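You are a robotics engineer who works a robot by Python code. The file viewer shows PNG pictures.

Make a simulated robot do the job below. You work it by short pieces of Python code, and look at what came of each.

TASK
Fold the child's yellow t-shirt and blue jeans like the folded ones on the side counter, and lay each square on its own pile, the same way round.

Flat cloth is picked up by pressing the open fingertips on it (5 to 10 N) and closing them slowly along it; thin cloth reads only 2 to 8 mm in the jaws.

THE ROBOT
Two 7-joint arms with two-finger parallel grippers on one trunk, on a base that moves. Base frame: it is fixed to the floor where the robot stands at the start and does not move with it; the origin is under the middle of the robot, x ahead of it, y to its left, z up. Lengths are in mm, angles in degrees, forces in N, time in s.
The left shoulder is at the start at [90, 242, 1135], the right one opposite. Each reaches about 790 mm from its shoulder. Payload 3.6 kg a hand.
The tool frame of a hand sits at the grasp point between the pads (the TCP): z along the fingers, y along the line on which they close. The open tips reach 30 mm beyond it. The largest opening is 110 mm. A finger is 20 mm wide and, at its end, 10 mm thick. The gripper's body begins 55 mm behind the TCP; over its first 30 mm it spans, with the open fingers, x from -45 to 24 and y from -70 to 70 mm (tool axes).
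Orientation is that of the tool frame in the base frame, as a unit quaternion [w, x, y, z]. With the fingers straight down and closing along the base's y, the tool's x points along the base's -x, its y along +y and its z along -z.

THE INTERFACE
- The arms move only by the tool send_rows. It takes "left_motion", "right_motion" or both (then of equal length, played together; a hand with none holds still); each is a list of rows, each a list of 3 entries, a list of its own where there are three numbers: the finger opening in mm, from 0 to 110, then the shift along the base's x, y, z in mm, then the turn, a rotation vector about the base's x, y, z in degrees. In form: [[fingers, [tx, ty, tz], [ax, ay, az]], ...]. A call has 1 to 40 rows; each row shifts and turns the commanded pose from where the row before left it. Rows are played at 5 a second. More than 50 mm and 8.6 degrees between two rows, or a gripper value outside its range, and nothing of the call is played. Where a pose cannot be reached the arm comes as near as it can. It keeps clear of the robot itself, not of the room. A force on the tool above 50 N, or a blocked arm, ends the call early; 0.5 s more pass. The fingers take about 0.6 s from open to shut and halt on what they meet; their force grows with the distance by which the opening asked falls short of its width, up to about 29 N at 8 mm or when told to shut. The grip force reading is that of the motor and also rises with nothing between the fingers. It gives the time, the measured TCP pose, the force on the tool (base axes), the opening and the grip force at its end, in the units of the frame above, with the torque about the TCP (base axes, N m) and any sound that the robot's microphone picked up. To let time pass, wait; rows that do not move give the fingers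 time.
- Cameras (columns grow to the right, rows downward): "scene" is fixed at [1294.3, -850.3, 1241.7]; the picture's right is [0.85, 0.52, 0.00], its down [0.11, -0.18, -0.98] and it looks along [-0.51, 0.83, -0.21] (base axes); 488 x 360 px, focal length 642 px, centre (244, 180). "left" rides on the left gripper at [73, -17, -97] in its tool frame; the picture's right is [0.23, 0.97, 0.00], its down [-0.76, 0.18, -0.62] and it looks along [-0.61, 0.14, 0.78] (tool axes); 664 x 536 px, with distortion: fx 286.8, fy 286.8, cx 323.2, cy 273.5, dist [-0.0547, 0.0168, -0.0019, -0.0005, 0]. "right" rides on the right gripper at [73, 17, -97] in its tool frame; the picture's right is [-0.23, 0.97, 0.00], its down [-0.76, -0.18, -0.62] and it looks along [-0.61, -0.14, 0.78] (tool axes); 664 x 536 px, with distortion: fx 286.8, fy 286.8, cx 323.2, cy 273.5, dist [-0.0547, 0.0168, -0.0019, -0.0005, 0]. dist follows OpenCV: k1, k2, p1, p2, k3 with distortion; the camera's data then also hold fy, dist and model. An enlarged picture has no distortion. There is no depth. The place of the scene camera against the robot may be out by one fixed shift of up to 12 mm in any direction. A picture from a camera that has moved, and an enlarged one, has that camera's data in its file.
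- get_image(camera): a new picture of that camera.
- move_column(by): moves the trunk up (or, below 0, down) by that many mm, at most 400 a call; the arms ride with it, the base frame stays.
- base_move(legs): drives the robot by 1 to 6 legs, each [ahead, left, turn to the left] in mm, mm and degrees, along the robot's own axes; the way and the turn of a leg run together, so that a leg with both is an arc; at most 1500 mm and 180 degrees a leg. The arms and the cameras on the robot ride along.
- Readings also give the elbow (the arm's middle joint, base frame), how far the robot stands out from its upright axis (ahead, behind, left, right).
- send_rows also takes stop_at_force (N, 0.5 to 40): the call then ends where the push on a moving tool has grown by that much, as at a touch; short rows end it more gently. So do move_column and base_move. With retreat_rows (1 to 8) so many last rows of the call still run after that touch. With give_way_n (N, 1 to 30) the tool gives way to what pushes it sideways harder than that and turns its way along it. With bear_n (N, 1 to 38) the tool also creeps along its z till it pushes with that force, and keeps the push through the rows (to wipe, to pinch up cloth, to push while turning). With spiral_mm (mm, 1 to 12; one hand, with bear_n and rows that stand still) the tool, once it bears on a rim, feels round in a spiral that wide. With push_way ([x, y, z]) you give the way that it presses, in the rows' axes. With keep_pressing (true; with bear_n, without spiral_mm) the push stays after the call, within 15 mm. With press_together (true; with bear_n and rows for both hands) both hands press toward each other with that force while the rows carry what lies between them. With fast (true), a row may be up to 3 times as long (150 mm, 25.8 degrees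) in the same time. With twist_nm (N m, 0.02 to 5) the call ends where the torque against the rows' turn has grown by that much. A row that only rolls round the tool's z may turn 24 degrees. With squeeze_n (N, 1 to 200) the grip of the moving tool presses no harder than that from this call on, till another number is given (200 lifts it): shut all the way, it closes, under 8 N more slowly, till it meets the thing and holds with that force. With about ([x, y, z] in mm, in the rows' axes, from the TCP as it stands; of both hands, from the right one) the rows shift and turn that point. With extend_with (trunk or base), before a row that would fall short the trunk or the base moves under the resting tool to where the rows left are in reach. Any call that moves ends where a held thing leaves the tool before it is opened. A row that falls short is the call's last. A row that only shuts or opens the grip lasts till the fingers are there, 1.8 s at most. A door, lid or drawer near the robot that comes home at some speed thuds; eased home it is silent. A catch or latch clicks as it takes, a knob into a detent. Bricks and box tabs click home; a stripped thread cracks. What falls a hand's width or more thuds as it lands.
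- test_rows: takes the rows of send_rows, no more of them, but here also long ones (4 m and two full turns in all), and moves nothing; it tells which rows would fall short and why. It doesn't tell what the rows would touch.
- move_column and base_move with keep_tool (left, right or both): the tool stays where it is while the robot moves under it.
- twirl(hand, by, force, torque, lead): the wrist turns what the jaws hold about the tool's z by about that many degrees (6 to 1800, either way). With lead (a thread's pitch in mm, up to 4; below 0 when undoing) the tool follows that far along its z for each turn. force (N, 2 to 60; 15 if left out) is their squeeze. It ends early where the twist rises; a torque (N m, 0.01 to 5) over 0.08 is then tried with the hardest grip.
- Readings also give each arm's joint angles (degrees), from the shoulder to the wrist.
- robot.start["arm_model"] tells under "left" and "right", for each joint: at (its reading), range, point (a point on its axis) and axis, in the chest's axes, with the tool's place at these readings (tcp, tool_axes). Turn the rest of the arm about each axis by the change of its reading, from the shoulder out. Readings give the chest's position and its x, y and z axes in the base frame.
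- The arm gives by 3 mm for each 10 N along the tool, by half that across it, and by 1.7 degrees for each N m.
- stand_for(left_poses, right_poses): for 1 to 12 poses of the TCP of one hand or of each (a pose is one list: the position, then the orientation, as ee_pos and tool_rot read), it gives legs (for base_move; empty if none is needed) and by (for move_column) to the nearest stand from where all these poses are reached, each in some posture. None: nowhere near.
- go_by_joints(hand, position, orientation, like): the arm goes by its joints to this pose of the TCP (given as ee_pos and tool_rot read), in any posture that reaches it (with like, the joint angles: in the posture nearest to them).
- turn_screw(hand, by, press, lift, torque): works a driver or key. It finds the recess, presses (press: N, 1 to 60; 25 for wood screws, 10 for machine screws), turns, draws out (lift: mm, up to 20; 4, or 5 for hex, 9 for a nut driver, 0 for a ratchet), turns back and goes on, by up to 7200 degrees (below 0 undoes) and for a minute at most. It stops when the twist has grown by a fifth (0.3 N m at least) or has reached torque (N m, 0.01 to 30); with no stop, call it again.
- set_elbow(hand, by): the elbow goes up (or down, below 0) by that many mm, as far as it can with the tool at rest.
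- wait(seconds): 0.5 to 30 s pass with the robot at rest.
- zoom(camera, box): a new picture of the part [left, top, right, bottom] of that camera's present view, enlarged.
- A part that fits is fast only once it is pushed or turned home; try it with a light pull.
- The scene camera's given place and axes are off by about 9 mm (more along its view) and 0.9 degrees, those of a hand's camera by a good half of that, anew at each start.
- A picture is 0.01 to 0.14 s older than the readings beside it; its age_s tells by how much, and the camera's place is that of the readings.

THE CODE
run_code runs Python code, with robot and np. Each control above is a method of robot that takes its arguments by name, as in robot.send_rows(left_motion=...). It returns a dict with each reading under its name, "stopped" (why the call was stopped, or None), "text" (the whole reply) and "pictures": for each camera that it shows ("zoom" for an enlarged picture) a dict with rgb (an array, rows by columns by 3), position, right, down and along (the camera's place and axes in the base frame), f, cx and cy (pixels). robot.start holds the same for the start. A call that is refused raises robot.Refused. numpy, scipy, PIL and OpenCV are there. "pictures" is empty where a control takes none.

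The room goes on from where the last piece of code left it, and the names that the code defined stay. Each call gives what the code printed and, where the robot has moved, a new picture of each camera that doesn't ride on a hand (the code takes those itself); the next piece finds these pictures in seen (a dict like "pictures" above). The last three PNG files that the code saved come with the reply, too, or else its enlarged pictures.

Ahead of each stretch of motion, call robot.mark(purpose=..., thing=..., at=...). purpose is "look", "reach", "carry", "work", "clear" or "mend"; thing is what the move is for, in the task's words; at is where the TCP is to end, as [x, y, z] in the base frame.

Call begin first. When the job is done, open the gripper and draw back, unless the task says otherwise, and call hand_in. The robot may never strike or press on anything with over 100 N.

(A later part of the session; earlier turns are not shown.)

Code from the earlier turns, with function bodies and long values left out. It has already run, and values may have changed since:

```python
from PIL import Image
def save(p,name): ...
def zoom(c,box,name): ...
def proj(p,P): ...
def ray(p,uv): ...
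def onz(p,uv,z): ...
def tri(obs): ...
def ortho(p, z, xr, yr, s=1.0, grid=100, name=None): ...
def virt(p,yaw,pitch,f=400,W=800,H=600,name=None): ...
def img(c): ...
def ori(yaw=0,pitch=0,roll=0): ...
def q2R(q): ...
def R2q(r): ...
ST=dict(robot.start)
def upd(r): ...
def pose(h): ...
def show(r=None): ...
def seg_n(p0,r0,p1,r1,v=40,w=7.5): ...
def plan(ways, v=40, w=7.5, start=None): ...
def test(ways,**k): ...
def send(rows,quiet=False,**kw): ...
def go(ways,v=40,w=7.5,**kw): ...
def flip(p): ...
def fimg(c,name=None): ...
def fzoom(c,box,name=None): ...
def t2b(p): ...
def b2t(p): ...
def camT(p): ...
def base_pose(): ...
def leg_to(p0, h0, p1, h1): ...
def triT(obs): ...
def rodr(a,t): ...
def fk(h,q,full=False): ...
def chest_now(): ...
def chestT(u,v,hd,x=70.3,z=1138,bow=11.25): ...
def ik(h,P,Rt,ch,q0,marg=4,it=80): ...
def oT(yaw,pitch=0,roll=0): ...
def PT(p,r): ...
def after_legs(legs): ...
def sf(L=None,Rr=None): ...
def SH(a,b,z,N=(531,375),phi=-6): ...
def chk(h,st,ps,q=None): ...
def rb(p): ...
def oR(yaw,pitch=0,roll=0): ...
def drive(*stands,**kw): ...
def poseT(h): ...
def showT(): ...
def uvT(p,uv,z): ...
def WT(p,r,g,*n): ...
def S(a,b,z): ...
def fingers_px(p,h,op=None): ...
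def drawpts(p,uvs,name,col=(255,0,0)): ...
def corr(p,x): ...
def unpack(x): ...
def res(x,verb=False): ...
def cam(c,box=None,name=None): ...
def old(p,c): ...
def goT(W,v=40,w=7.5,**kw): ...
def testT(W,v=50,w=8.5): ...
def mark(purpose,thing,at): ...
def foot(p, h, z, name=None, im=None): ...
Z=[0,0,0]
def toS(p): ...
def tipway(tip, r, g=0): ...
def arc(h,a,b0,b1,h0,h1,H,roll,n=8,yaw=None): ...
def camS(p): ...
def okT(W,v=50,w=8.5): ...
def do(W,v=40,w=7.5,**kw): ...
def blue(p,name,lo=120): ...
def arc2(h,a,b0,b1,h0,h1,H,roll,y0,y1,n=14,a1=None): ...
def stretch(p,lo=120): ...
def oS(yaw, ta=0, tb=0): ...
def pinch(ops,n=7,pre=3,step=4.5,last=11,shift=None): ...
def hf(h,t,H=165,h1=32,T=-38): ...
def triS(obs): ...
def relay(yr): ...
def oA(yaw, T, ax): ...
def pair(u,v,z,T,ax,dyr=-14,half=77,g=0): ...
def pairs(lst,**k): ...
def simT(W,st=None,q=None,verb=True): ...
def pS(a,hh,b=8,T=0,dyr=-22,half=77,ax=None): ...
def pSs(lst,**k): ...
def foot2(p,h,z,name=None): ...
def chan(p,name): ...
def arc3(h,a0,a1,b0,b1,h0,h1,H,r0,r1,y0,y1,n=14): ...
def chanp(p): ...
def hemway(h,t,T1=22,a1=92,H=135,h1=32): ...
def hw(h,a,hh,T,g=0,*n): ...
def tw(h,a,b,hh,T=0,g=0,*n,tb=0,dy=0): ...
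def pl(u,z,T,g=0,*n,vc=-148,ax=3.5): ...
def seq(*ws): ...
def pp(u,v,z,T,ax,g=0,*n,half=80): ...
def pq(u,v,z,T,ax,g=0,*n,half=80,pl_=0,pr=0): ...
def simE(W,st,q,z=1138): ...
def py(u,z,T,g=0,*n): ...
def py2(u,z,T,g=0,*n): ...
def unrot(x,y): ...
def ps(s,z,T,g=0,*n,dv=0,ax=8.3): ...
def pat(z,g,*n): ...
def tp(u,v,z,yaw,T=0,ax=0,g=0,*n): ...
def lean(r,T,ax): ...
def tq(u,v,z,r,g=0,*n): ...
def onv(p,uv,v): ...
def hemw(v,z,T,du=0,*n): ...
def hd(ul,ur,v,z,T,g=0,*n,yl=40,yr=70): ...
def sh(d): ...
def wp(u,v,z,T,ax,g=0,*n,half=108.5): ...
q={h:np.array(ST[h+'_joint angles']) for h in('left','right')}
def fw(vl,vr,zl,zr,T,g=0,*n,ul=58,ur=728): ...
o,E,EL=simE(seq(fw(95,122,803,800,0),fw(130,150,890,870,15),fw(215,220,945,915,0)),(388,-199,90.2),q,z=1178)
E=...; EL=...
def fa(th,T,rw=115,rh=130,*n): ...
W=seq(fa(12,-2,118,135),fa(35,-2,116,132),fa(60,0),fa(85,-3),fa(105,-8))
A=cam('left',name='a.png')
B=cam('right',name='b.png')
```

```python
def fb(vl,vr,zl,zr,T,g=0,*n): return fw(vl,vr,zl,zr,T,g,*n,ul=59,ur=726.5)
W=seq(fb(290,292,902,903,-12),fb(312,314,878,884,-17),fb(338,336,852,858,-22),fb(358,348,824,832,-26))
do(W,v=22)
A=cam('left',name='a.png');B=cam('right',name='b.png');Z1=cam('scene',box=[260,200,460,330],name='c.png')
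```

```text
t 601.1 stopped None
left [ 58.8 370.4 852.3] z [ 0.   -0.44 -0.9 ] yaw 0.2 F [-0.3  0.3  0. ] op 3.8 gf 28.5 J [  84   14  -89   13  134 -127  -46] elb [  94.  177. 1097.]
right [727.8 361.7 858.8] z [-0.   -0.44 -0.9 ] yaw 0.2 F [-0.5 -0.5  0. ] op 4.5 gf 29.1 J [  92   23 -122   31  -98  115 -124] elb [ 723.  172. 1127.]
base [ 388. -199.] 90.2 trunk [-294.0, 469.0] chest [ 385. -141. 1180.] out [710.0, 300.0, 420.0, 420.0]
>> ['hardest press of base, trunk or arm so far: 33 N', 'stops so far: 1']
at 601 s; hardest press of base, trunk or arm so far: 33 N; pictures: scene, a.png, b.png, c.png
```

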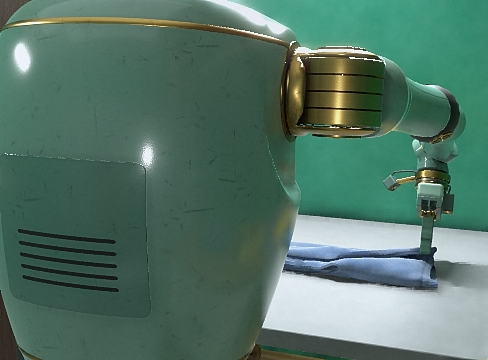

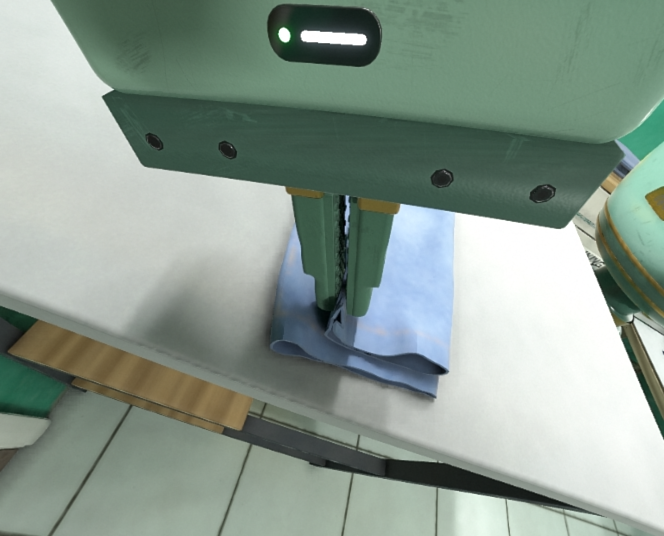

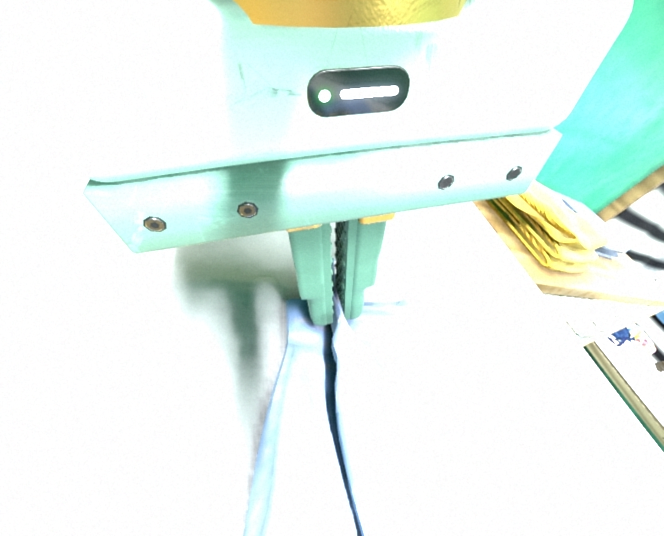

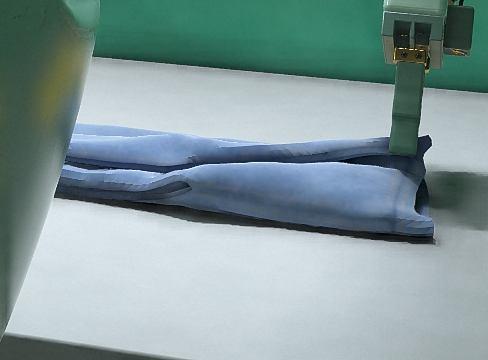

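```python
W=seq(fb(360,352,820,826,-20,20,2),fb(385,378,816,820,-6,22,3),fb(398,392,822,826,0,22,1),fb(392,388,870,870,4,22,2),
      {'left':tq(250,330,980,oT(0),10),'right':tq(600,330,950,oT(0),10)})
simT(W)
mark('clear',"blue jeans",W['left'][-1][0])
do(W,v=35)
A=cam('left',name='a.png');B=cam('right');ortho(A,812,(0,800),(150,520),s=1.3,grid=50,name='b.png');Z1=cam('scene',box=[260,200,460,330],name='c.png')
```

```text
left [ 59. 370. 848.] err 0.1 [  84.   27.  -90.   40.  130. -116.  -39.] elb [  26.  158. 1102.]
left [ 59. 388. 846.] err 0.0 [ 83.  36. -89.  57. 116. -98. -39.] elb [ -16.  137. 1106.]
left [ 59. 398. 852.] err 0.0 [ 84.  38. -89.  62. 111. -92. -39.] elb [ -28.  130. 1109.]
left [ 59. 390. 900.] err 0.1 [ 88.  45. -88.  74. 110. -94. -32.] elb [ -56.  114. 1132.]
left [ 250.  330. 1010.] err 0.1 [ 104.   30.  -93.   90.  129. -109.    5.] elb [  14.  162. 1200.]
right [726. 362. 854.] err 0.2 [  94.   30. -118.   45.  -98.  103. -111.] elb [ 758.  160. 1141.]
right [726. 381. 850.] err 0.0 [  95.   37. -113.   60. -102.   86.  -95.] elb [ 794.  142. 1148.]
right [726. 392. 856.] err 0.0 [  96.   40. -112.   64. -104.   80.  -90.] elb [ 805.  135. 1152.]
right [726. 386. 900.] err 0.1 [ 102.   45. -112.   75. -107.   80.  -84.] elb [ 830.  117. 1179.]
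right [600. 330. 980.] err 0.1 [ 112.   39. -110.   94. -108.   93.  -66.] elb [ 804.  132. 1227.]
t 605.1 stopped None
left [ 250.1  331.4 1009. ] z [-0. -0. -1.] yaw 0.2 F [ 0.   0.  -0.1] op 10.1 gf 0.0 J [ 102   29  -91   90  129 -110    6] elb [  15.  162. 1196.]
right [600.  328.6 979.2] z [ 0.  0. -1.] yaw 0.1 F [-0.2 -0.1 -0.1] op 10.1 gf 0.0 J [ 112   40 -111   94 -108   92  -66] elb [ 804.  131. 1228.]
base [ 388. -199.] 90.2 trunk [-294.0, 469.0] chest [ 385. -142. 1181.] out [580.0, 300.0, 430.0, 490.0]
>> ['hardest press of base, trunk or arm so far: 33 N', 'stops so far: 1']
at 605 s; hardest press of base, trunk or arm so far: 33 N; pictures: scene, a.png, b.png, c.png
```

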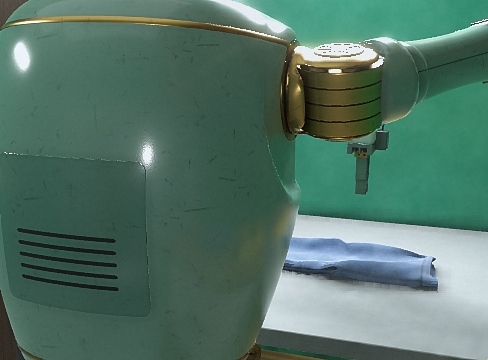

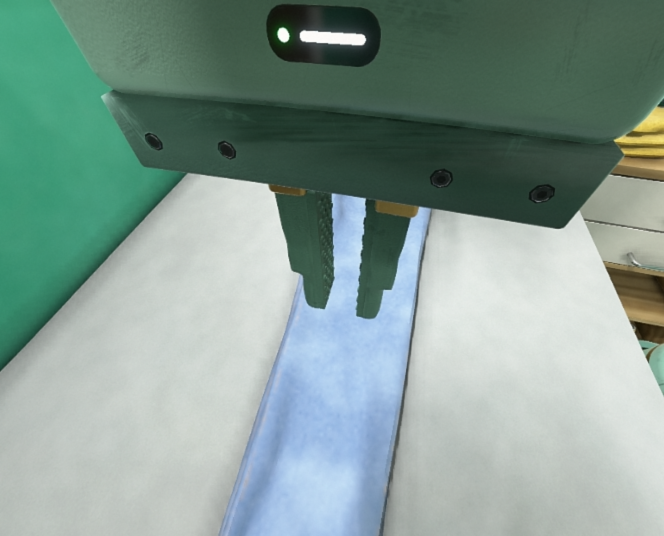

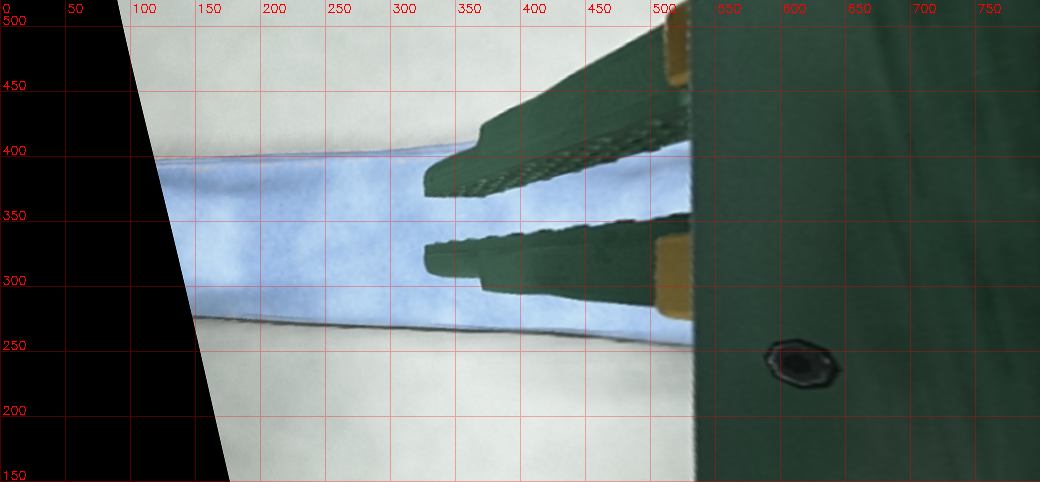

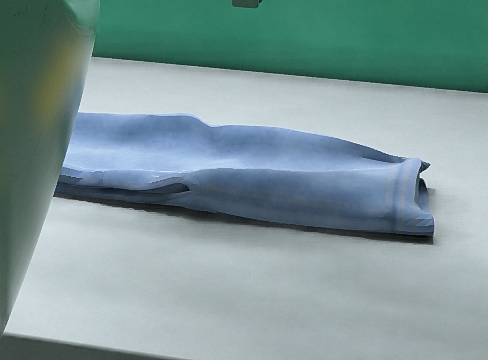

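```python
K5,K5R=A,B
chan(B,'a.png');ortho(chanp(B),818,(450,820),(180,480),s=2,grid=50,name='b.png');Z1=cam('scene',box=[380,230,450,310],name='c.png')
```

```text
at 605 s; hardest press of base, trunk or arm so far: 33 N; pictures: a.png, b.png, c.png
```

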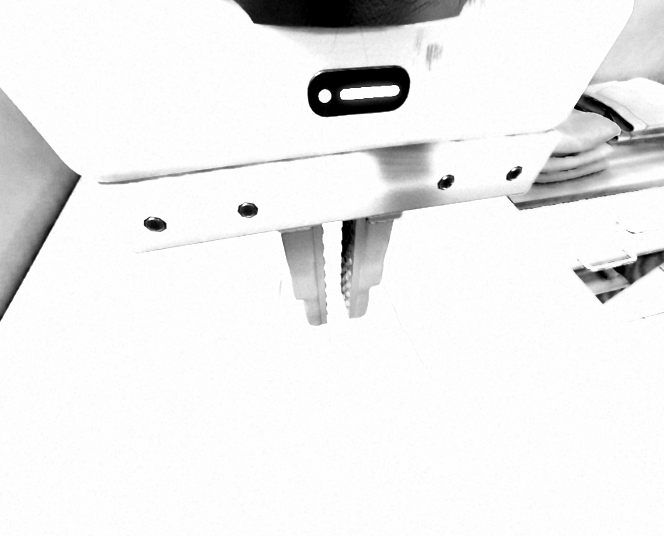

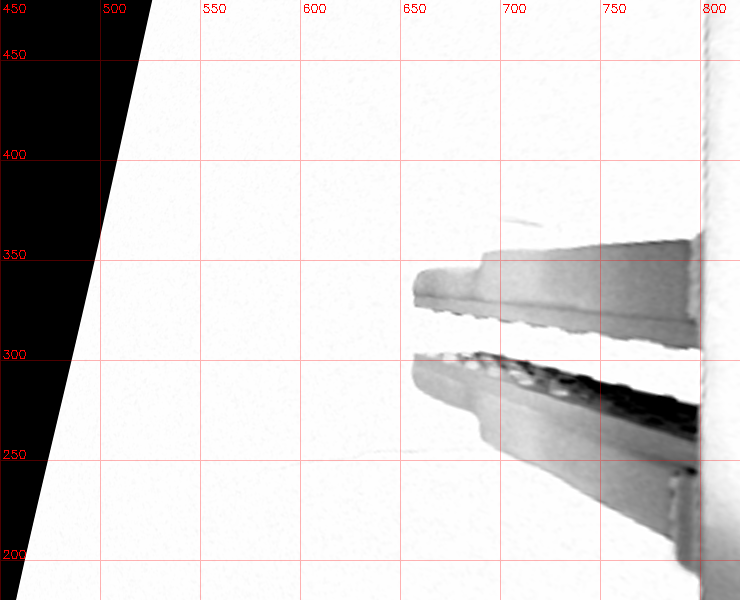

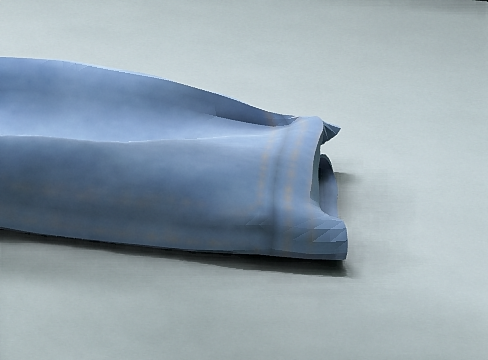

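```python
W={'left':[tq(110,333,940,oA(60,4,0),40),tq(48,333,865,oA(90,8,0),46)],'right':[tq(690,332,960,oT(-35),30),tq(790,335,950,oA(-85,-15,0),50)]}
simT(W)
mark('reach',"blue jeans",[45,333,835])
do(W)
A=cam('left');foot(A,'left',803,'a.png');ortho(A,808,(-20,260),(230,440),s=3,grid=50,name='b.png');B=cam('right',name='c.png')
```

```text
left [108. 333. 970.] err 0.0 [102.  49. -98.  92. 125. -98.  41.] elb [ -76.  101. 1188.]
left [ 44. 333. 895.] err 0.3 [  94.   55. -101.   85.  120.  -85.   52.] elb [ -97.   77. 1156.]
right [690. 332. 990.] err 0.0 [ 114.   50. -111.   92. -110.   96.  -45.] elb [ 848.   94. 1225.]
right [798. 335. 979.] err 0.0 [ 107.   62. -106.   76.  -98.   95.  -22.] elb [ 888.   50. 1195.]
t 608.7 stopped None
left [ 43.9 333.3 894.6] z [ 0.14 -0.   -0.99] yaw 89.9 F [ 0.1 -0.3 -0.1] op 45.8 gf 0.0 J [  95   55 -101   85  121  -85   52] elb [ -96.   77. 1157.]
right [797.2 334.5 978.4] z [-0.26 -0.   -0.96] yaw -84.8 F [-0.1 -0.2  0.3] op 50.0 gf 0.0 J [ 106   62 -104   77  -99   96  -22] elb [ 889.   49. 1193.]
base [ 388. -199.] 90.2 trunk [-294.0, 469.0] chest [ 385. -142. 1180.] out [640.0, 300.0, 550.0, 570.0]
>> ['hardest press of base, trunk or arm so far: 33 N', 'stops so far: 1']
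at 609 s; hardest press of base, trunk or arm so far: 33 N; pictures: scene, a.png, b.png, c.png
```

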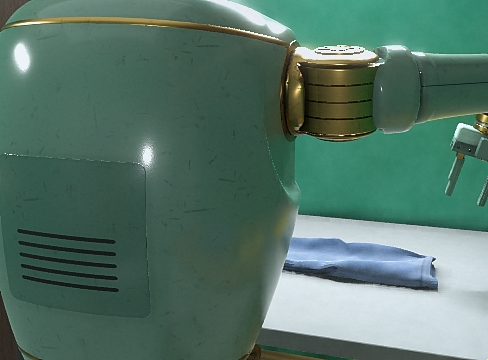

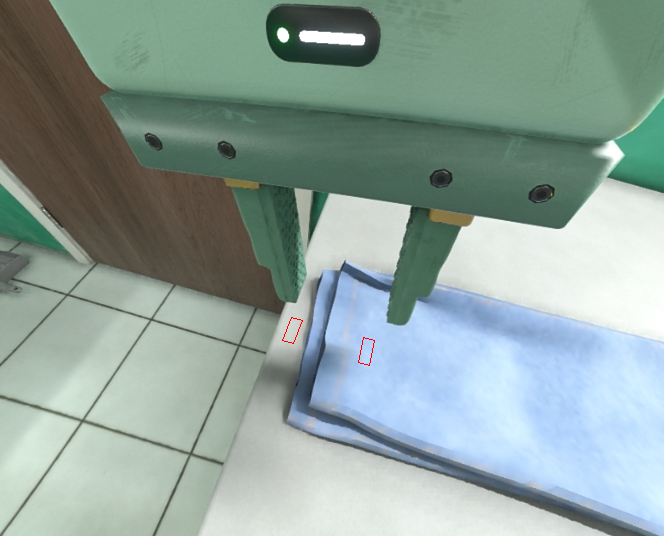

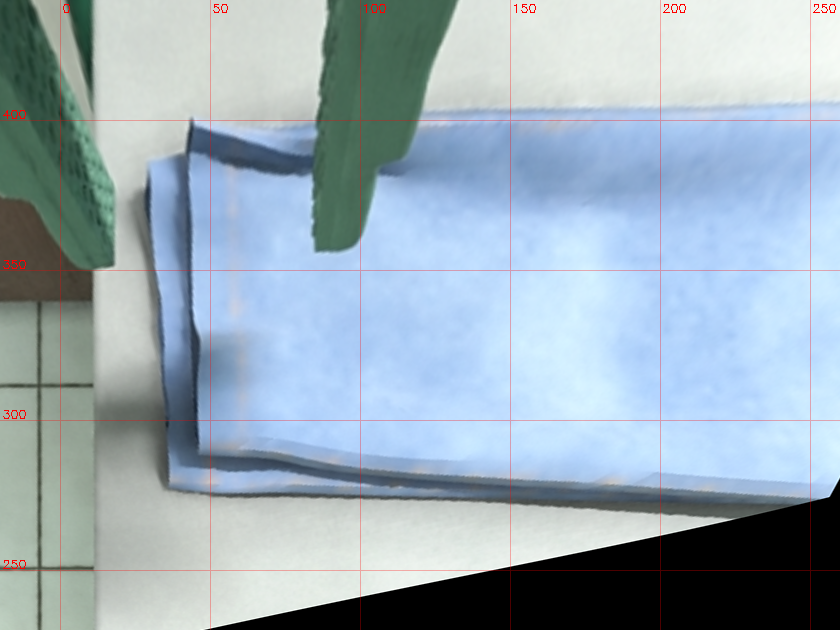

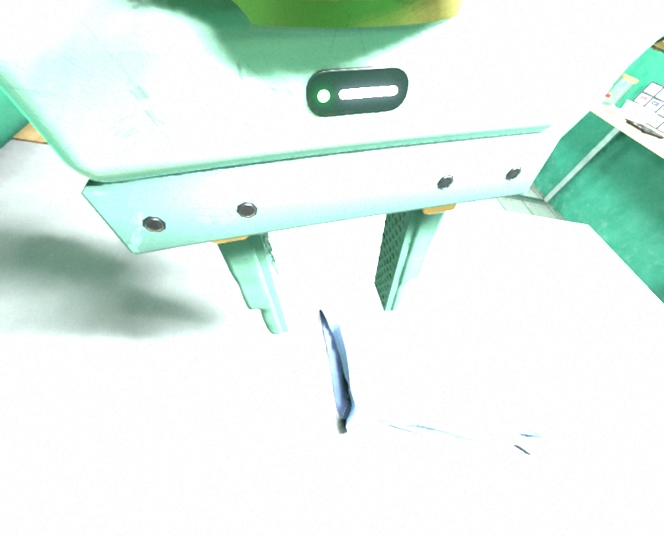

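```python
do({'left':[tq(53,335,816,oA(90,6.5,0),50,3)]})
send({'left':[[50,Z,Z]]*4},quiet=True,bear_n=8);showT()
p,r_=poseT('left');tipc=p+30*r_.apply([0,0,1]);P=tipc+25*np.array([np.cos(np.radians(6.5)),0,np.sin(np.radians(6.5))]);print(P)
Wl=[]
for op in (45,40,35,30,25,20,15,11):
    T=min(20,np.degrees(np.arcsin(5.6/op)));c=np.array([np.cos(np.radians(T)),0,np.sin(np.radians(T))])
    Wl.append(tipway(P-op/2*c,oA(90,T,0),op)+(1,))
goT({'left':Wl})
send({'left':[[0,Z,Z]]},quiet=True);showT()
A=cam('left',name='a.png');A2=cam('left',box=[260,250,460,440],name='b.png')
```

```text
t 609.8 stopped None
left [ 49.8 335.4 845.7] z [ 0.11  0.   -0.99] yaw 89.8 F [0.  0.1 0.1] op 49.0 gf 0.0 J [  89   52 -102   82  115  -79   51] elb [ -85.   88. 1135.]
right [797.6 335.3 978.8] z [-0.26 -0.   -0.96] yaw -84.8 F [-0.  -0.2  0.1] op 50.0 gf 0.0 J [ 106   62 -104   76  -99   96  -22] elb [ 888.   50. 1193.]
base [ 388. -199.] 90.2 trunk [-294.0, 469.0] chest [ 386. -142. 1180.] out [640.0, 300.0, 540.0, 570.0]
>> ['hardest press of base, trunk or arm so far: 33 N', 'stops so far: 1']
t 610.9 stopped None
left [ 50.1 335.3 834.8] z [ 0.11  0.   -0.99] yaw 89.7 F [-0.1 -0.2  1.3] op 49.0 gf 0.1 J [  88   51 -102   81  114  -78   50] elb [ -82.   90. 1130.]
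right [797.6 335.2 978.8] z [-0.26 -0.   -0.96] yaw -84.8 F [-0.2 -0.1  0. ] op 50.0 gf 0.0 J [ 106   62 -104   76  -99   96  -22] elb [ 888.   50. 1193.]
base [ 388. -199.] 90.2 trunk [-294.0, 469.0] chest [ 385. -142. 1180.] out [640.0, 300.0, 540.0, 570.0]
>> ['hardest press of base, trunk or arm so far: 33 N', 'stops so far: 1']
[ 78.25939833 335.33256141 807.81029546]
t 612.9 stopped None
left [ 63.2 335.3 834.6] z [ 0.34  0.   -0.94] yaw -269.7 F [-2.3 -0.2  2.6] op 12.2 gf 4.7 J [ 83  53 -95  77 125 -74  38] elb [ -89.   78. 1115.]
right [797.6 335.1 978.8] z [-0.26 -0.   -0.96] yaw -84.8 F [-0.1 -0.1  0.1] op 50.0 gf 0.1 J [ 106   62 -104   76  -99   96  -22] elb [ 888.   50. 1193.]
base [ 388. -199.] 90.2 trunk [-294.0, 469.0] chest [ 385. -142. 1180.] out [640.0, 300.0, 540.0, 570.0]
>> ['hardest press of base, trunk or arm so far: 33 N', 'stops so far: 1']
t 613.5 stopped None
left [ 63.9 335.3 835.6] z [ 0.34  0.   -0.94] yaw -269.6 F [-1.2 -1.1  4.5] op 8.4 gf 29.1 J [ 83  53 -95  77 125 -74  38] elb [ -89.   78. 1116.]
right [797.7 334.9 978.9] z [-0.26 -0.   -0.96] yaw -84.8 F [-0.1 -0.1  0. ] op 50.0 gf 0.0 J [ 106   62 -104   76  -99   96  -22] elb [ 888.   50. 1193.]
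base [ 388. -199.] 90.2 trunk [-294.0, 469.0] chest [ 386. -142. 1180.] out [640.0, 300.0, 540.0, 570.0]
>> ['hardest press of base, trunk or arm so far: 33 N', 'stops so far: 1']
at 614 s; hardest press of base, trunk or arm so far: 33 N; pictures: scene, a.png, b.png
```

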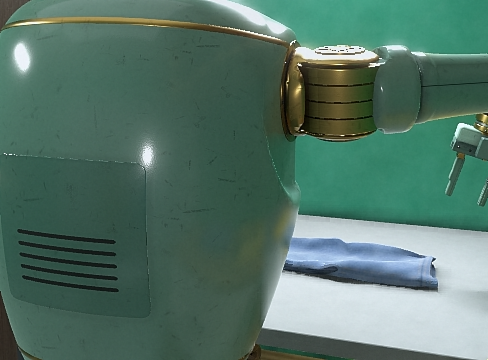

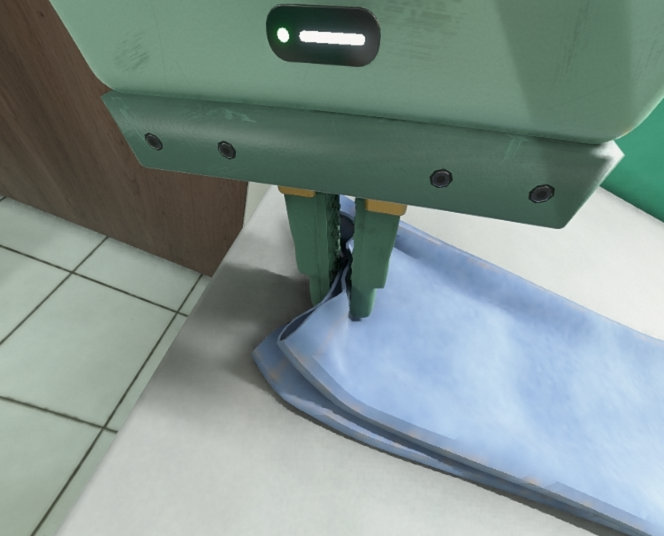

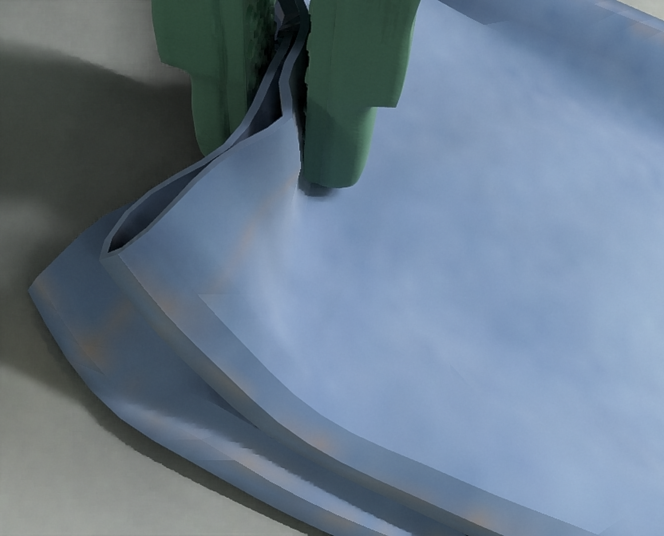

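```python
pts=[(80,835,22),(105,878,20),(150,915,12),(205,930,2),(260,920,-12),(310,890,-25),(345,852,-35),(356,830,-40)]
W={'left':[tq(u,335-(u-74)*0.012,z,oA(90,T,0),0) for u,z,T in pts]}
simT(W)
mark('work',"blue jeans",W['left'][-1][0])
do({'left':W['left'][:4]},v=28)
A=cam('left',name='a.png')
```

```text
left [ 69. 335. 863.] err 0.0 [ 85.  55. -94.  79. 128. -77.  39.] elb [ -94.   74. 1126.]
left [ 95. 335. 906.] err 0.1 [ 91.  54. -96.  85. 128. -81.  49.] elb [ -93.   80. 1147.]
left [144. 334. 944.] err 0.0 [ 99.  48. -99.  91. 125. -87.  66.] elb [ -69.  106. 1175.]
left [204. 333. 960.] err 0.0 [ 105.   36. -104.   91.  124.  -93.   82.] elb [ -16.  145. 1200.]
left [266. 333. 949.] err 0.0 [ 108.   18. -111.   84.  126. -101.   95.] elb [  73.  180. 1213.]
left [323. 332. 917.] err 0.0 [ 104.   -1. -117.   67.  131. -109.  101.] elb [ 175.  188. 1193.]
left [362. 332. 877.] err 0.1 [  95.  -18. -124.   44.  134. -118.  100.] elb [ 261.  165. 1141.]
left [375. 332. 853.] err 10.0 [  78.  -19.  -90.   35.  104. -140.  108.] elb [ 273.  143. 1073.]
t 615.8 stopped None
left [203.9 333.3 957.9] z [ 0.03 -0.   -1.  ] yaw 90.0 F [-0.2 -0.4 -0.4] op 7.3 gf 27.8 J [ 106   36 -105   92  124  -92   82] elb [ -16.  145. 1201.]
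right [797.6 335.4 978.7] z [-0.26 -0.   -0.96] yaw -84.8 F [-0.4 -0.   0.1] op 50.0 gf 0.0 J [ 106   62 -104   76  -99   96  -22] elb [ 888.   50. 1193.]
base [ 388. -199.] 90.2 trunk [-294.0, 469.0] chest [ 386. -142. 1180.] out [640.0, 300.0, 470.0, 570.0]
>> ['hardest press of base, trunk or arm so far: 33 N', 'stops so far: 1']
at 616 s; hardest press of base, trunk or arm so far: 33 N; pictures: scene, a.png
```

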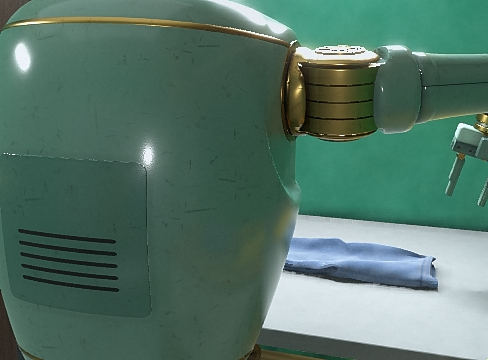

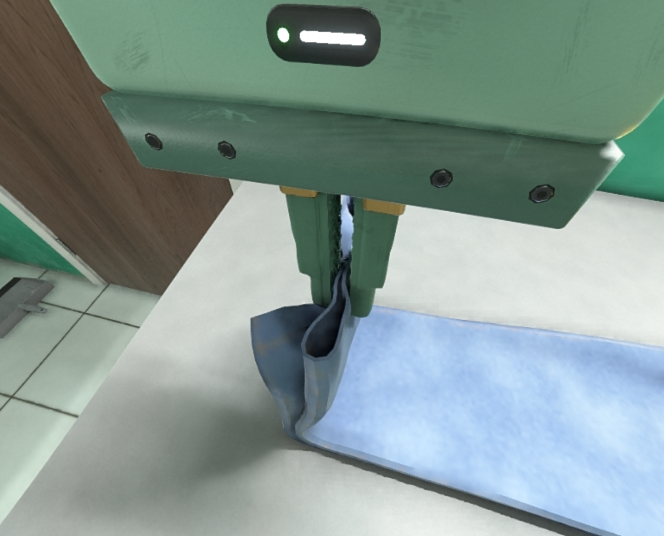

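```python
pts=[(260,920,-12),(310,890,-23),(343,852,-29),(354,830,-31)]
W={'left':[tq(u,335-(u-74)*0.012,z,oA(90,T,0),0) for u,z,T in pts]}
do(W,v=26)
A=cam('left',name='a.png');ortho(A,812,(150,480),(220,460),s=2.5,grid=50,name='b.png');
```

```text
t 618.4 stopped None
left [369.5 330.9 855.9] z [-0.51  0.   -0.86] yaw 89.9 F [-0.4 -0.1  0.1] op 7.0 gf 26.2 J [  92  -16 -119   44  127 -114   99] elb [ 253.  166. 1127.]
right [797.7 335.4 978.7] z [-0.26 -0.   -0.96] yaw -84.8 F [-0.2 -0.3 -0.1] op 50.0 gf 0.0 J [ 106   62 -104   76  -99   96  -22] elb [ 888.   50. 1193.]
base [ 388. -199.] 90.2 trunk [-294.0, 469.0] chest [ 386. -142. 1180.] out [640.0, 300.0, 310.0, 570.0]
>> ['hardest press of base, trunk or arm so far: 33 N', 'stops so far: 1']
at 618 s; hardest press of base, trunk or arm so far: 33 N; pictures: scene, a.png, b.png
```

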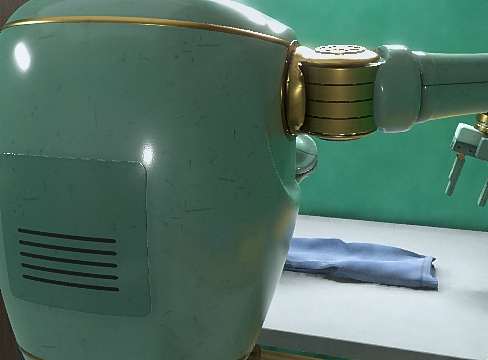

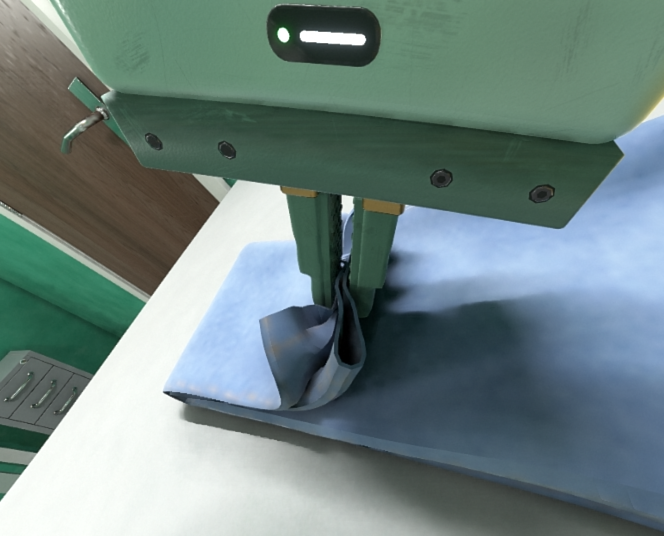

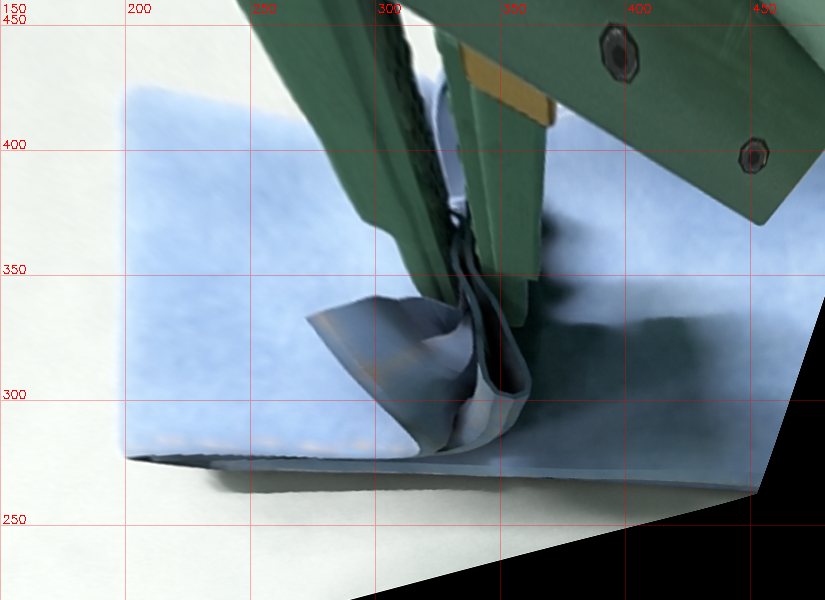

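```python
W={'left':[tq(358,331,826,oA(90,-26,0),24,2),tq(388,331,822,oA(90,-14,0),24,2),tq(412,331,822,oA(90,-4,0),24,2),tq(418,331,860,oA(90,0,0),24,1),tq(370,300,985,oA(80,0,0),30)]}
simT(W)
mark('clear',"blue jeans",W['left'][-1][0])
do(W,v=35)
A=cam('left',name='a.png');ortho(A,815,(150,800),(200,480),s=1.5,grid=50,name='b.png');A2=cam('left',box=[170,270,430,450],name='c.png')
```

```text
left [371. 331. 853.] err 0.0 [  92.  -13. -117.   48.  125. -109.   98.] elb [ 237.  173. 1131.]
left [395. 331. 851.] err 0.1 [  92.   -8. -112.   54.  121.  -99.   94.] elb [ 215.  179. 1133.]
left [414. 331. 852.] err 0.0 [  92.   -4. -108.   58.  117.  -90.   90.] elb [ 195.  183. 1130.]
left [418. 331. 890.] err 0.0 [  95.   -1. -105.   64.  120.  -90.   92.] elb [ 177.  188. 1152.]
left [ 370.  300. 1015.] err 0.1 [ 110.   12. -100.   86.  132. -100.   93.] elb [ 107.  183. 1233.]
t 621.3 stopped None
left [ 370.4  300.6 1014.5] z [ 0. -0. -1.] yaw 80.1 F [ 0.8  0.3 -0.2] op 30.1 gf 0.1 J [ 109   12  -99   85  132 -101   93] elb [ 106.  183. 1229.]
right [797.7 335.1 978.6] z [-0.26 -0.   -0.96] yaw -84.8 F [-0.1 -0.2  0.1] op 50.0 gf 0.0 J [ 106   62 -104   76  -99   96  -22] elb [ 888.   50. 1193.]
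base [ 388. -199.] 90.2 trunk [-294.0, 469.0] chest [ 386. -142. 1180.] out [640.0, 300.0, 340.0, 570.0]
>> ['hardest press of base, trunk or arm so far: 33 N', 'stops so far: 1']
at 621 s; hardest press of base, trunk or arm so far: 33 N; pictures: scene, a.png, b.png, c.png
```

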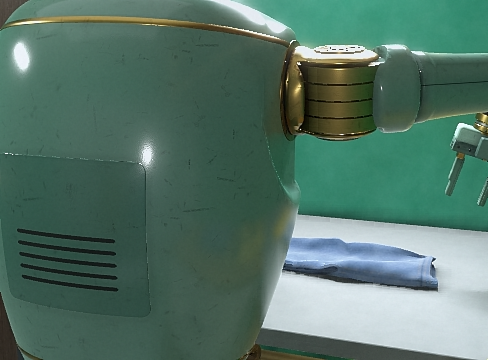

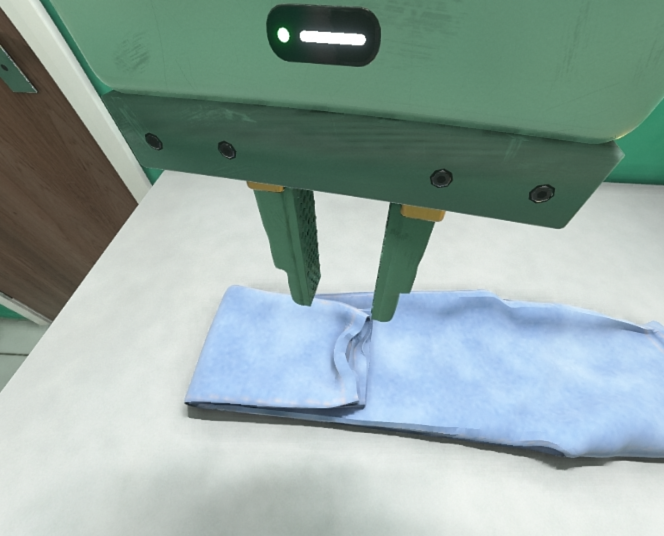

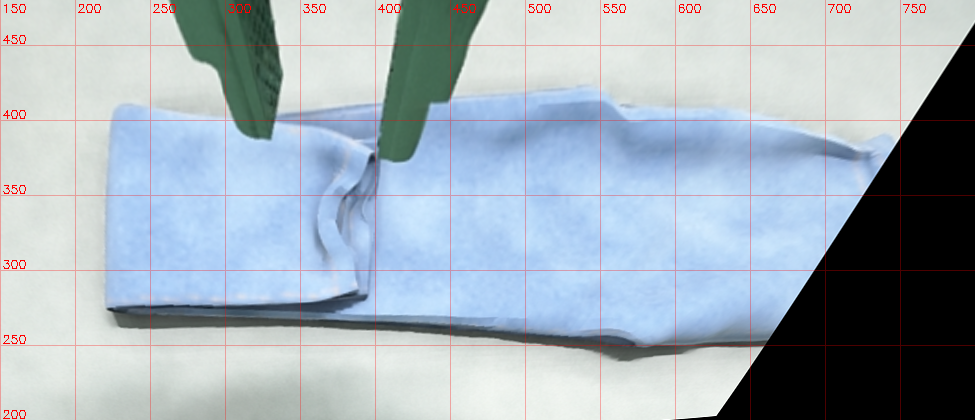

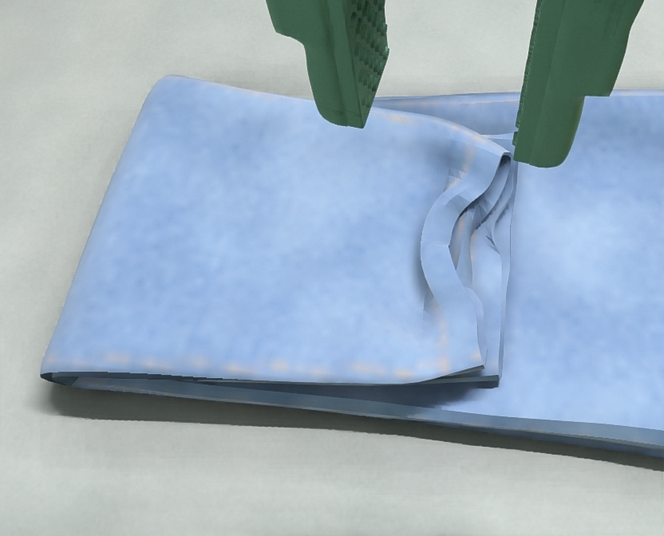

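```python
K6=A
W={'left':[tq(60,170,1020,oA(20,0,0),40)],'right':[tq(795,335,852,oA(-90,-48,0),64)]}
simT(W);simT({'right':[tq(720,335,822,oA(-90,-48,0),64)]})
mark('reach',"blue jeans",[740,335,845])
do({'right':W['right']})
B=cam('right',name='a.png');B2=cam('right',box=[280,220,520,440],name='b.png');Z1=cam('scene',box=[385,230,485,310],name='c.png');print(B['position'])
```

```text
left [  60.  170. 1050.] err 0.0 [ 108.   76.  -87.  129.  141. -121.   25.] elb [-152.  -22. 1196.]
right [817. 335. 872.] err 0.2 [ 80.  50. -99.  33. -66. 106. -62.] elb [ 847.   89. 1103.]
right [742. 335. 842.] err 0.0 [ 76.  52. -94.  52. -62.  87. -45.] elb [ 856.   75. 1093.]
t 622.7 stopped None
left [ 370.4  301.  1014.3] z [-0. -0. -1.] yaw 80.1 F [-0.4 -0.2  0.2] op 30.1 gf 0.1 J [ 109   12  -99   85  132 -101   93] elb [ 106.  184. 1229.]
right [816.3 334.4 872.1] z [-0.74 -0.   -0.67] yaw -89.9 F [-0.2 -0.3  0.1] op 64.0 gf 0.1 J [ 80  50 -97  34 -68 107 -62] elb [ 847.   86. 1102.]
base [ 388. -199.] 90.2 trunk [-294.0, 469.0] chest [ 386. -142. 1180.] out [630.0, 300.0, 340.0, 630.0]
>> ['hardest press of base, trunk or arm so far: 33 N', 'stops so far: 1']
[902.79385537 411.1563611  931.83686605]
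at 623 s; hardest press of base, trunk or arm so far: 33 N; pictures: scene, a.png, b.png, c.png
```

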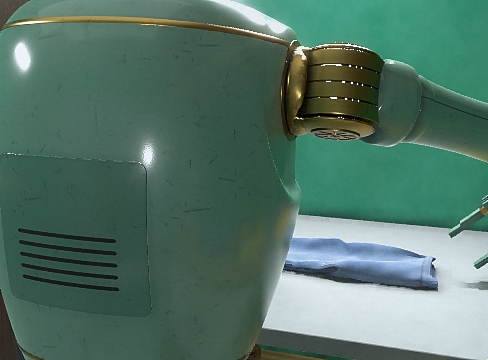

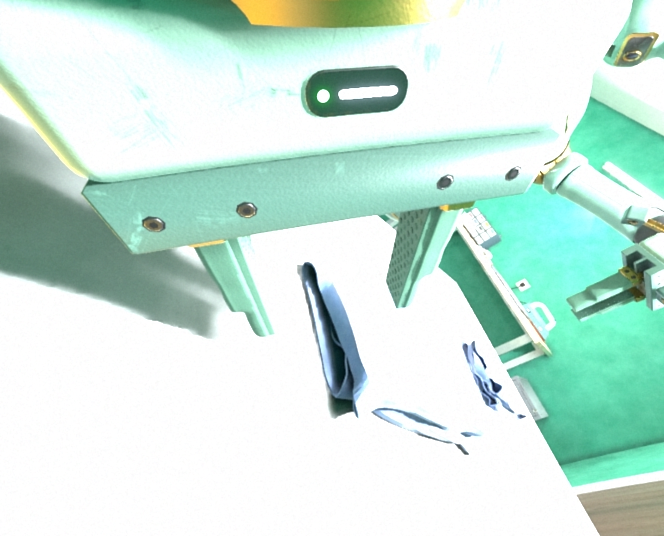

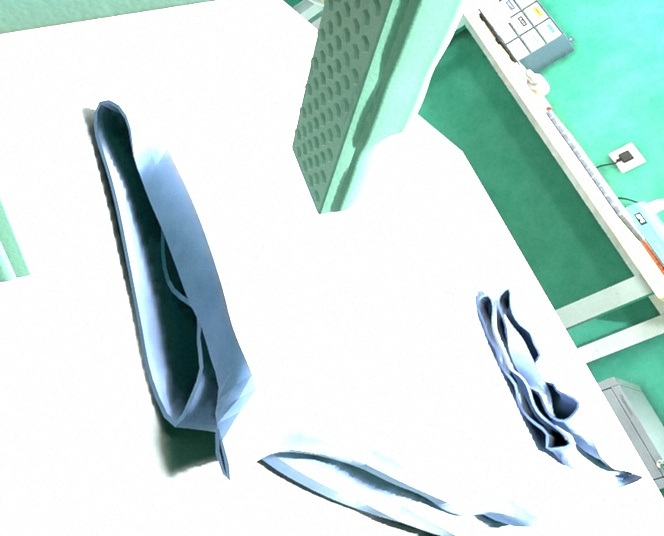

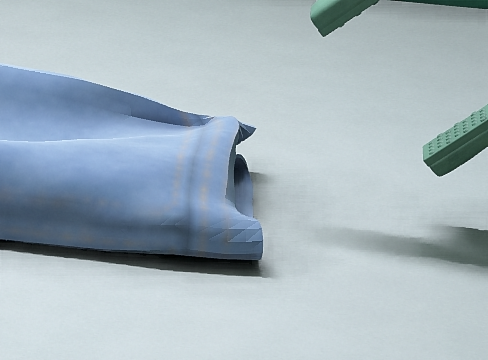

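```python
print('near corner',tri([(B2,(110,103)),(Z1,(262,238))]))
print('top far corner',tri([(B2,(228,477)),(Z1,(255,129))]))
print('bottom far',tri([(B2,(175,426)),(Z1,(251,172))]))
def onu(p,uv,u): d=ray(p,np.array(uv,float));return (p['position']+d*(u-p['position'][0])/d[0]).round()
for u in (745,735,720):
    print(u,[onu(B2,uv,u)[1:].tolist() for uv in [(125,280),(150,390),(200,370),(200,330),(185,300),(163,245),(150,200),(200,310),(225,290),(252,385),(165,152)]])
B3=cam('right',box=[290,250,400,430]);Image.fromarray(np.rot90(B3['rgb'],1).copy()).save('a.png')
```

```text
near corner (array([753.3, 254.6, 809.3]), [1.9, 1.9])
top far corner (array([744.6, 380.2, 814. ]), [0.7, 0.7])
bottom far (array([744.3, 363. , 799.8]), [0.6, 0.6])
745 [[314.0, 791.0], [351.0, 793.0], [352.0, 813.0], [342.0, 816.0], [331.0, 813.0], [311.0, 810.0], [293.0, 809.0], [337.0, 818.0], [335.0, 828.0], [362.0, 828.0], [280.0, 820.0]]
735 [[308.0, 782.0], [347.0, 784.0], [348.0, 805.0], [338.0, 809.0], [326.0, 806.0], [305.0, 802.0], [286.0, 801.0], [332.0, 811.0], [330.0, 822.0], [359.0, 822.0], [272.0, 812.0]]
720 [[299.0, 769.0], [341.0, 771.0], [343.0, 794.0], [331.0, 798.0], [319.0, 794.0], [295.0, 790.0], [275.0, 789.0], [325.0, 800.0], [323.0, 812.0], [354.0, 812.0], [259.0, 802.0]]
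at 623 s; hardest press of base, trunk or arm so far: 33 N; pictures: a.png
```

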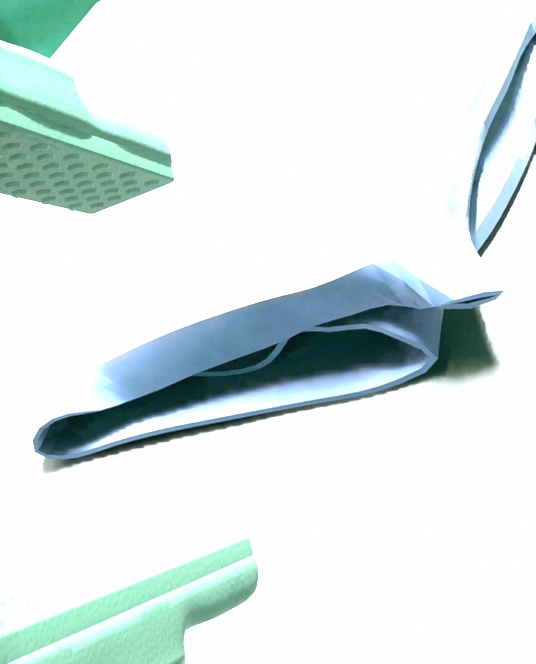

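```python
rw=oA(-90,-50,0)
W={'right':[tq(762,344,832,rw,56,3),tq(706,344,830,rw,54,4),tq(707,344,824,rw,24,3),tq(708,344,822,rw,0,2)],
   'left':[tq(270,260,1000,oA(62,0,0),40),tq(140,200,1010,oA(38,0,0),40),tq(75,170,1015,oA(24,0,0),40),tq(60,165,1015,oA(20,0,0),40)]}
simT(W)
do(W,v=45)
B=cam('right',name='a.png');B3=cam('right',box=[260,230,440,430]);Image.fromarray(np.rot90(B3['rgb'],1).copy()).save('b.png');Z1=cam('scene',box=[385,230,485,310],name='c.png')
```

```text
right [785. 344. 851.] err 0.1 [ 77.  46. -95.  33. -65. 103. -60.] elb [ 833.   96. 1086.]
right [729. 344. 849.] err 0.0 [ 76.  50. -92.  51. -62.  88. -45.] elb [ 849.   81. 1090.]
right [730. 344. 843.] err 0.1 [ 75.  50. -92.  50. -62.  88. -46.] elb [ 846.   83. 1087.]
right [731. 344. 841.] err 0.1 [ 75.  49. -92.  49. -62.  89. -46.] elb [ 845.   84. 1086.]
left [ 270.  260. 1030.] err 0.0 [ 110.   32.  -96.  107.  133. -106.   79.] elb [   2.  151. 1230.]
left [ 140.  200. 1040.] err 0.1 [ 109.   60.  -91.  125.  136. -114.   51.] elb [-111.   57. 1210.]
left [  75.  170. 1045.] err 0.0 [ 108.   74.  -88.  130.  139. -119.   31.] elb [-148.  -11. 1197.]
left [  60.  165. 1045.] err 0.0 [ 108.   77.  -87.  130.  140. -120.   25.] elb [-154.  -26. 1194.]
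t 625.6 stopped None
left [  60.   164.7 1045.3] z [-0. -0. -1.] yaw 19.8 F [ 0.2 -0.2  0.2] op 40.6 gf 0.0 J [ 109   77  -88  130  140 -120   25] elb [-153.  -26. 1196.]
right [731.4 344.4 841.6] z [-0.76  0.01 -0.65] yaw -89.6 F [-0.1 -0.3  0.4] op 4.9 gf 28.8 J [ 76  50 -94  50 -60  87 -46] elb [ 846.   82. 1089.]
base [ 388. -199.] 90.2 trunk [-294.0, 469.0] chest [ 385. -142. 1181.] out [640.0, 300.0, 600.0, 550.0]
>> ['hardest press of base, trunk or arm so far: 33 N', 'stops so far: 1']
at 626 s; hardest press of base, trunk or arm so far: 33 N; pictures: scene, a.png, b.png, c.png
```

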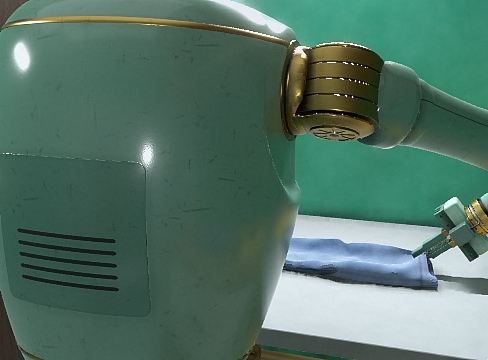

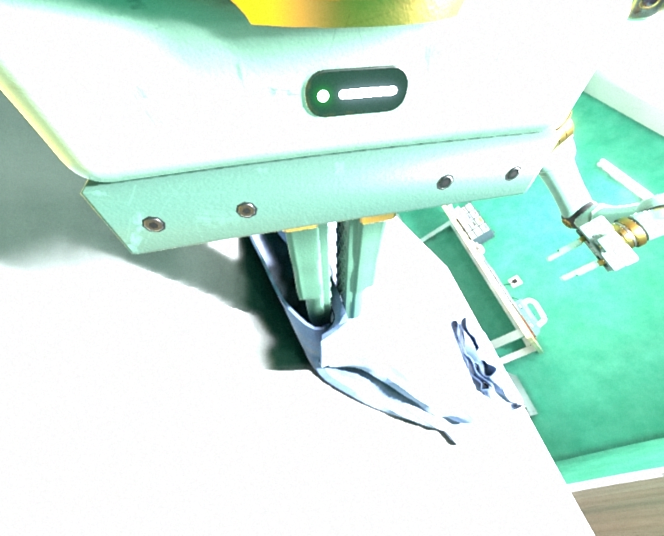

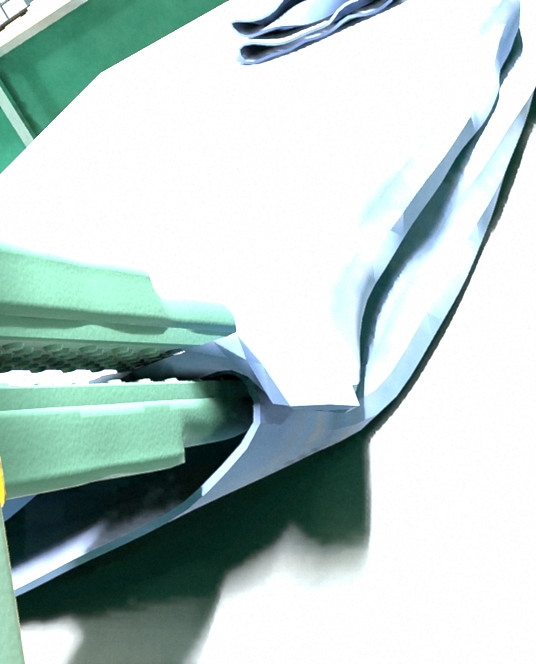

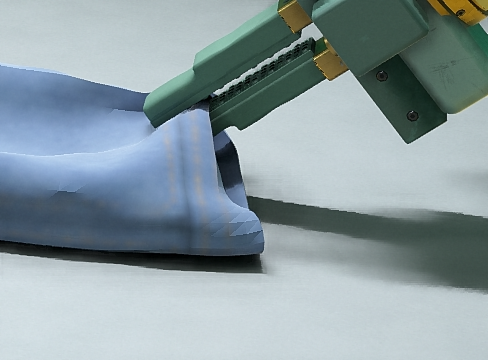

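```python
def rwp(u,z,T,g=0,*n,v=344): return tq(u,v,z,oA(-90,T,0),g,*n)
mark('work',"blue jeans",rwp(256,848,42)[0])
W={'right':[rwp(690,872,-44),rwp(640,930,-32),rwp(570,975,-16),rwp(490,992,0)]}
do(W,v=30)
st=(252,-195,106)
q={h:np.array(ST[h+'_joint angles']) for h in('left','right')}
W2={'right':[rwp(410,975,14),rwp(340,932,28),rwp(285,880,38),rwp(258,852,42)]}
o,E,EL=simE({'right':[rwp(490,992,0)]+W2['right']+[rwp(215,850,30)]},st,q,z=1178);print(E,o,EL)
B=cam('right',name='a.png');A=cam('left',name='b.png');Z1=cam('scene',box=[270,120,470,320],name='c.png')
```

```text
t 628.9 stopped None
left [  59.7  164.7 1045.5] z [-0. -0. -1.] yaw 20.0 F [ 0.3 -0.2  0.6] op 40.6 gf 0.0 J [ 109   77  -88  130  140 -120   25] elb [-153.  -26. 1196.]
right [ 489.6  344.  1021.5] z [ 0.  0. -1.] yaw -90.5 F [ 0.2 -0.2 -0.8] op 4.9 gf 29.1 J [ 116   21 -110   84 -101   95   30] elb [ 715.  168. 1258.]
base [ 388. -199.] 90.2 trunk [-294.0, 469.0] chest [ 385. -142. 1181.] out [640.0, 300.0, 600.0, 400.0]
>> ['hardest press of base, trunk or arm so far: 33 N', 'stops so far: 1']
{'right': [0, 0, 0, 0, 0, 0]} {'right': array([ 103.54235503,   -0.98236667, -124.00912018,   63.28039733,
       -113.98880792,  109.95596202,   41.01083346])} {'right': array([[ 702.05826927,  147.88242004, 1231.24917127],
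       [ 607.04194141,  219.28924235, 1263.46316533],
       [ 484.42210034,  260.34622665, 1250.59798231],
       [ 381.78883671,  259.41137378, 1204.10009491],
       [ 334.35529419,  244.49220097, 1170.57090303],
       [ 345.51531693,  249.11825761, 1170.72328043]])}
at 629 s; hardest press of base, trunk or arm so far: 33 N; pictures: scene, a.png, b.png, c.png
```

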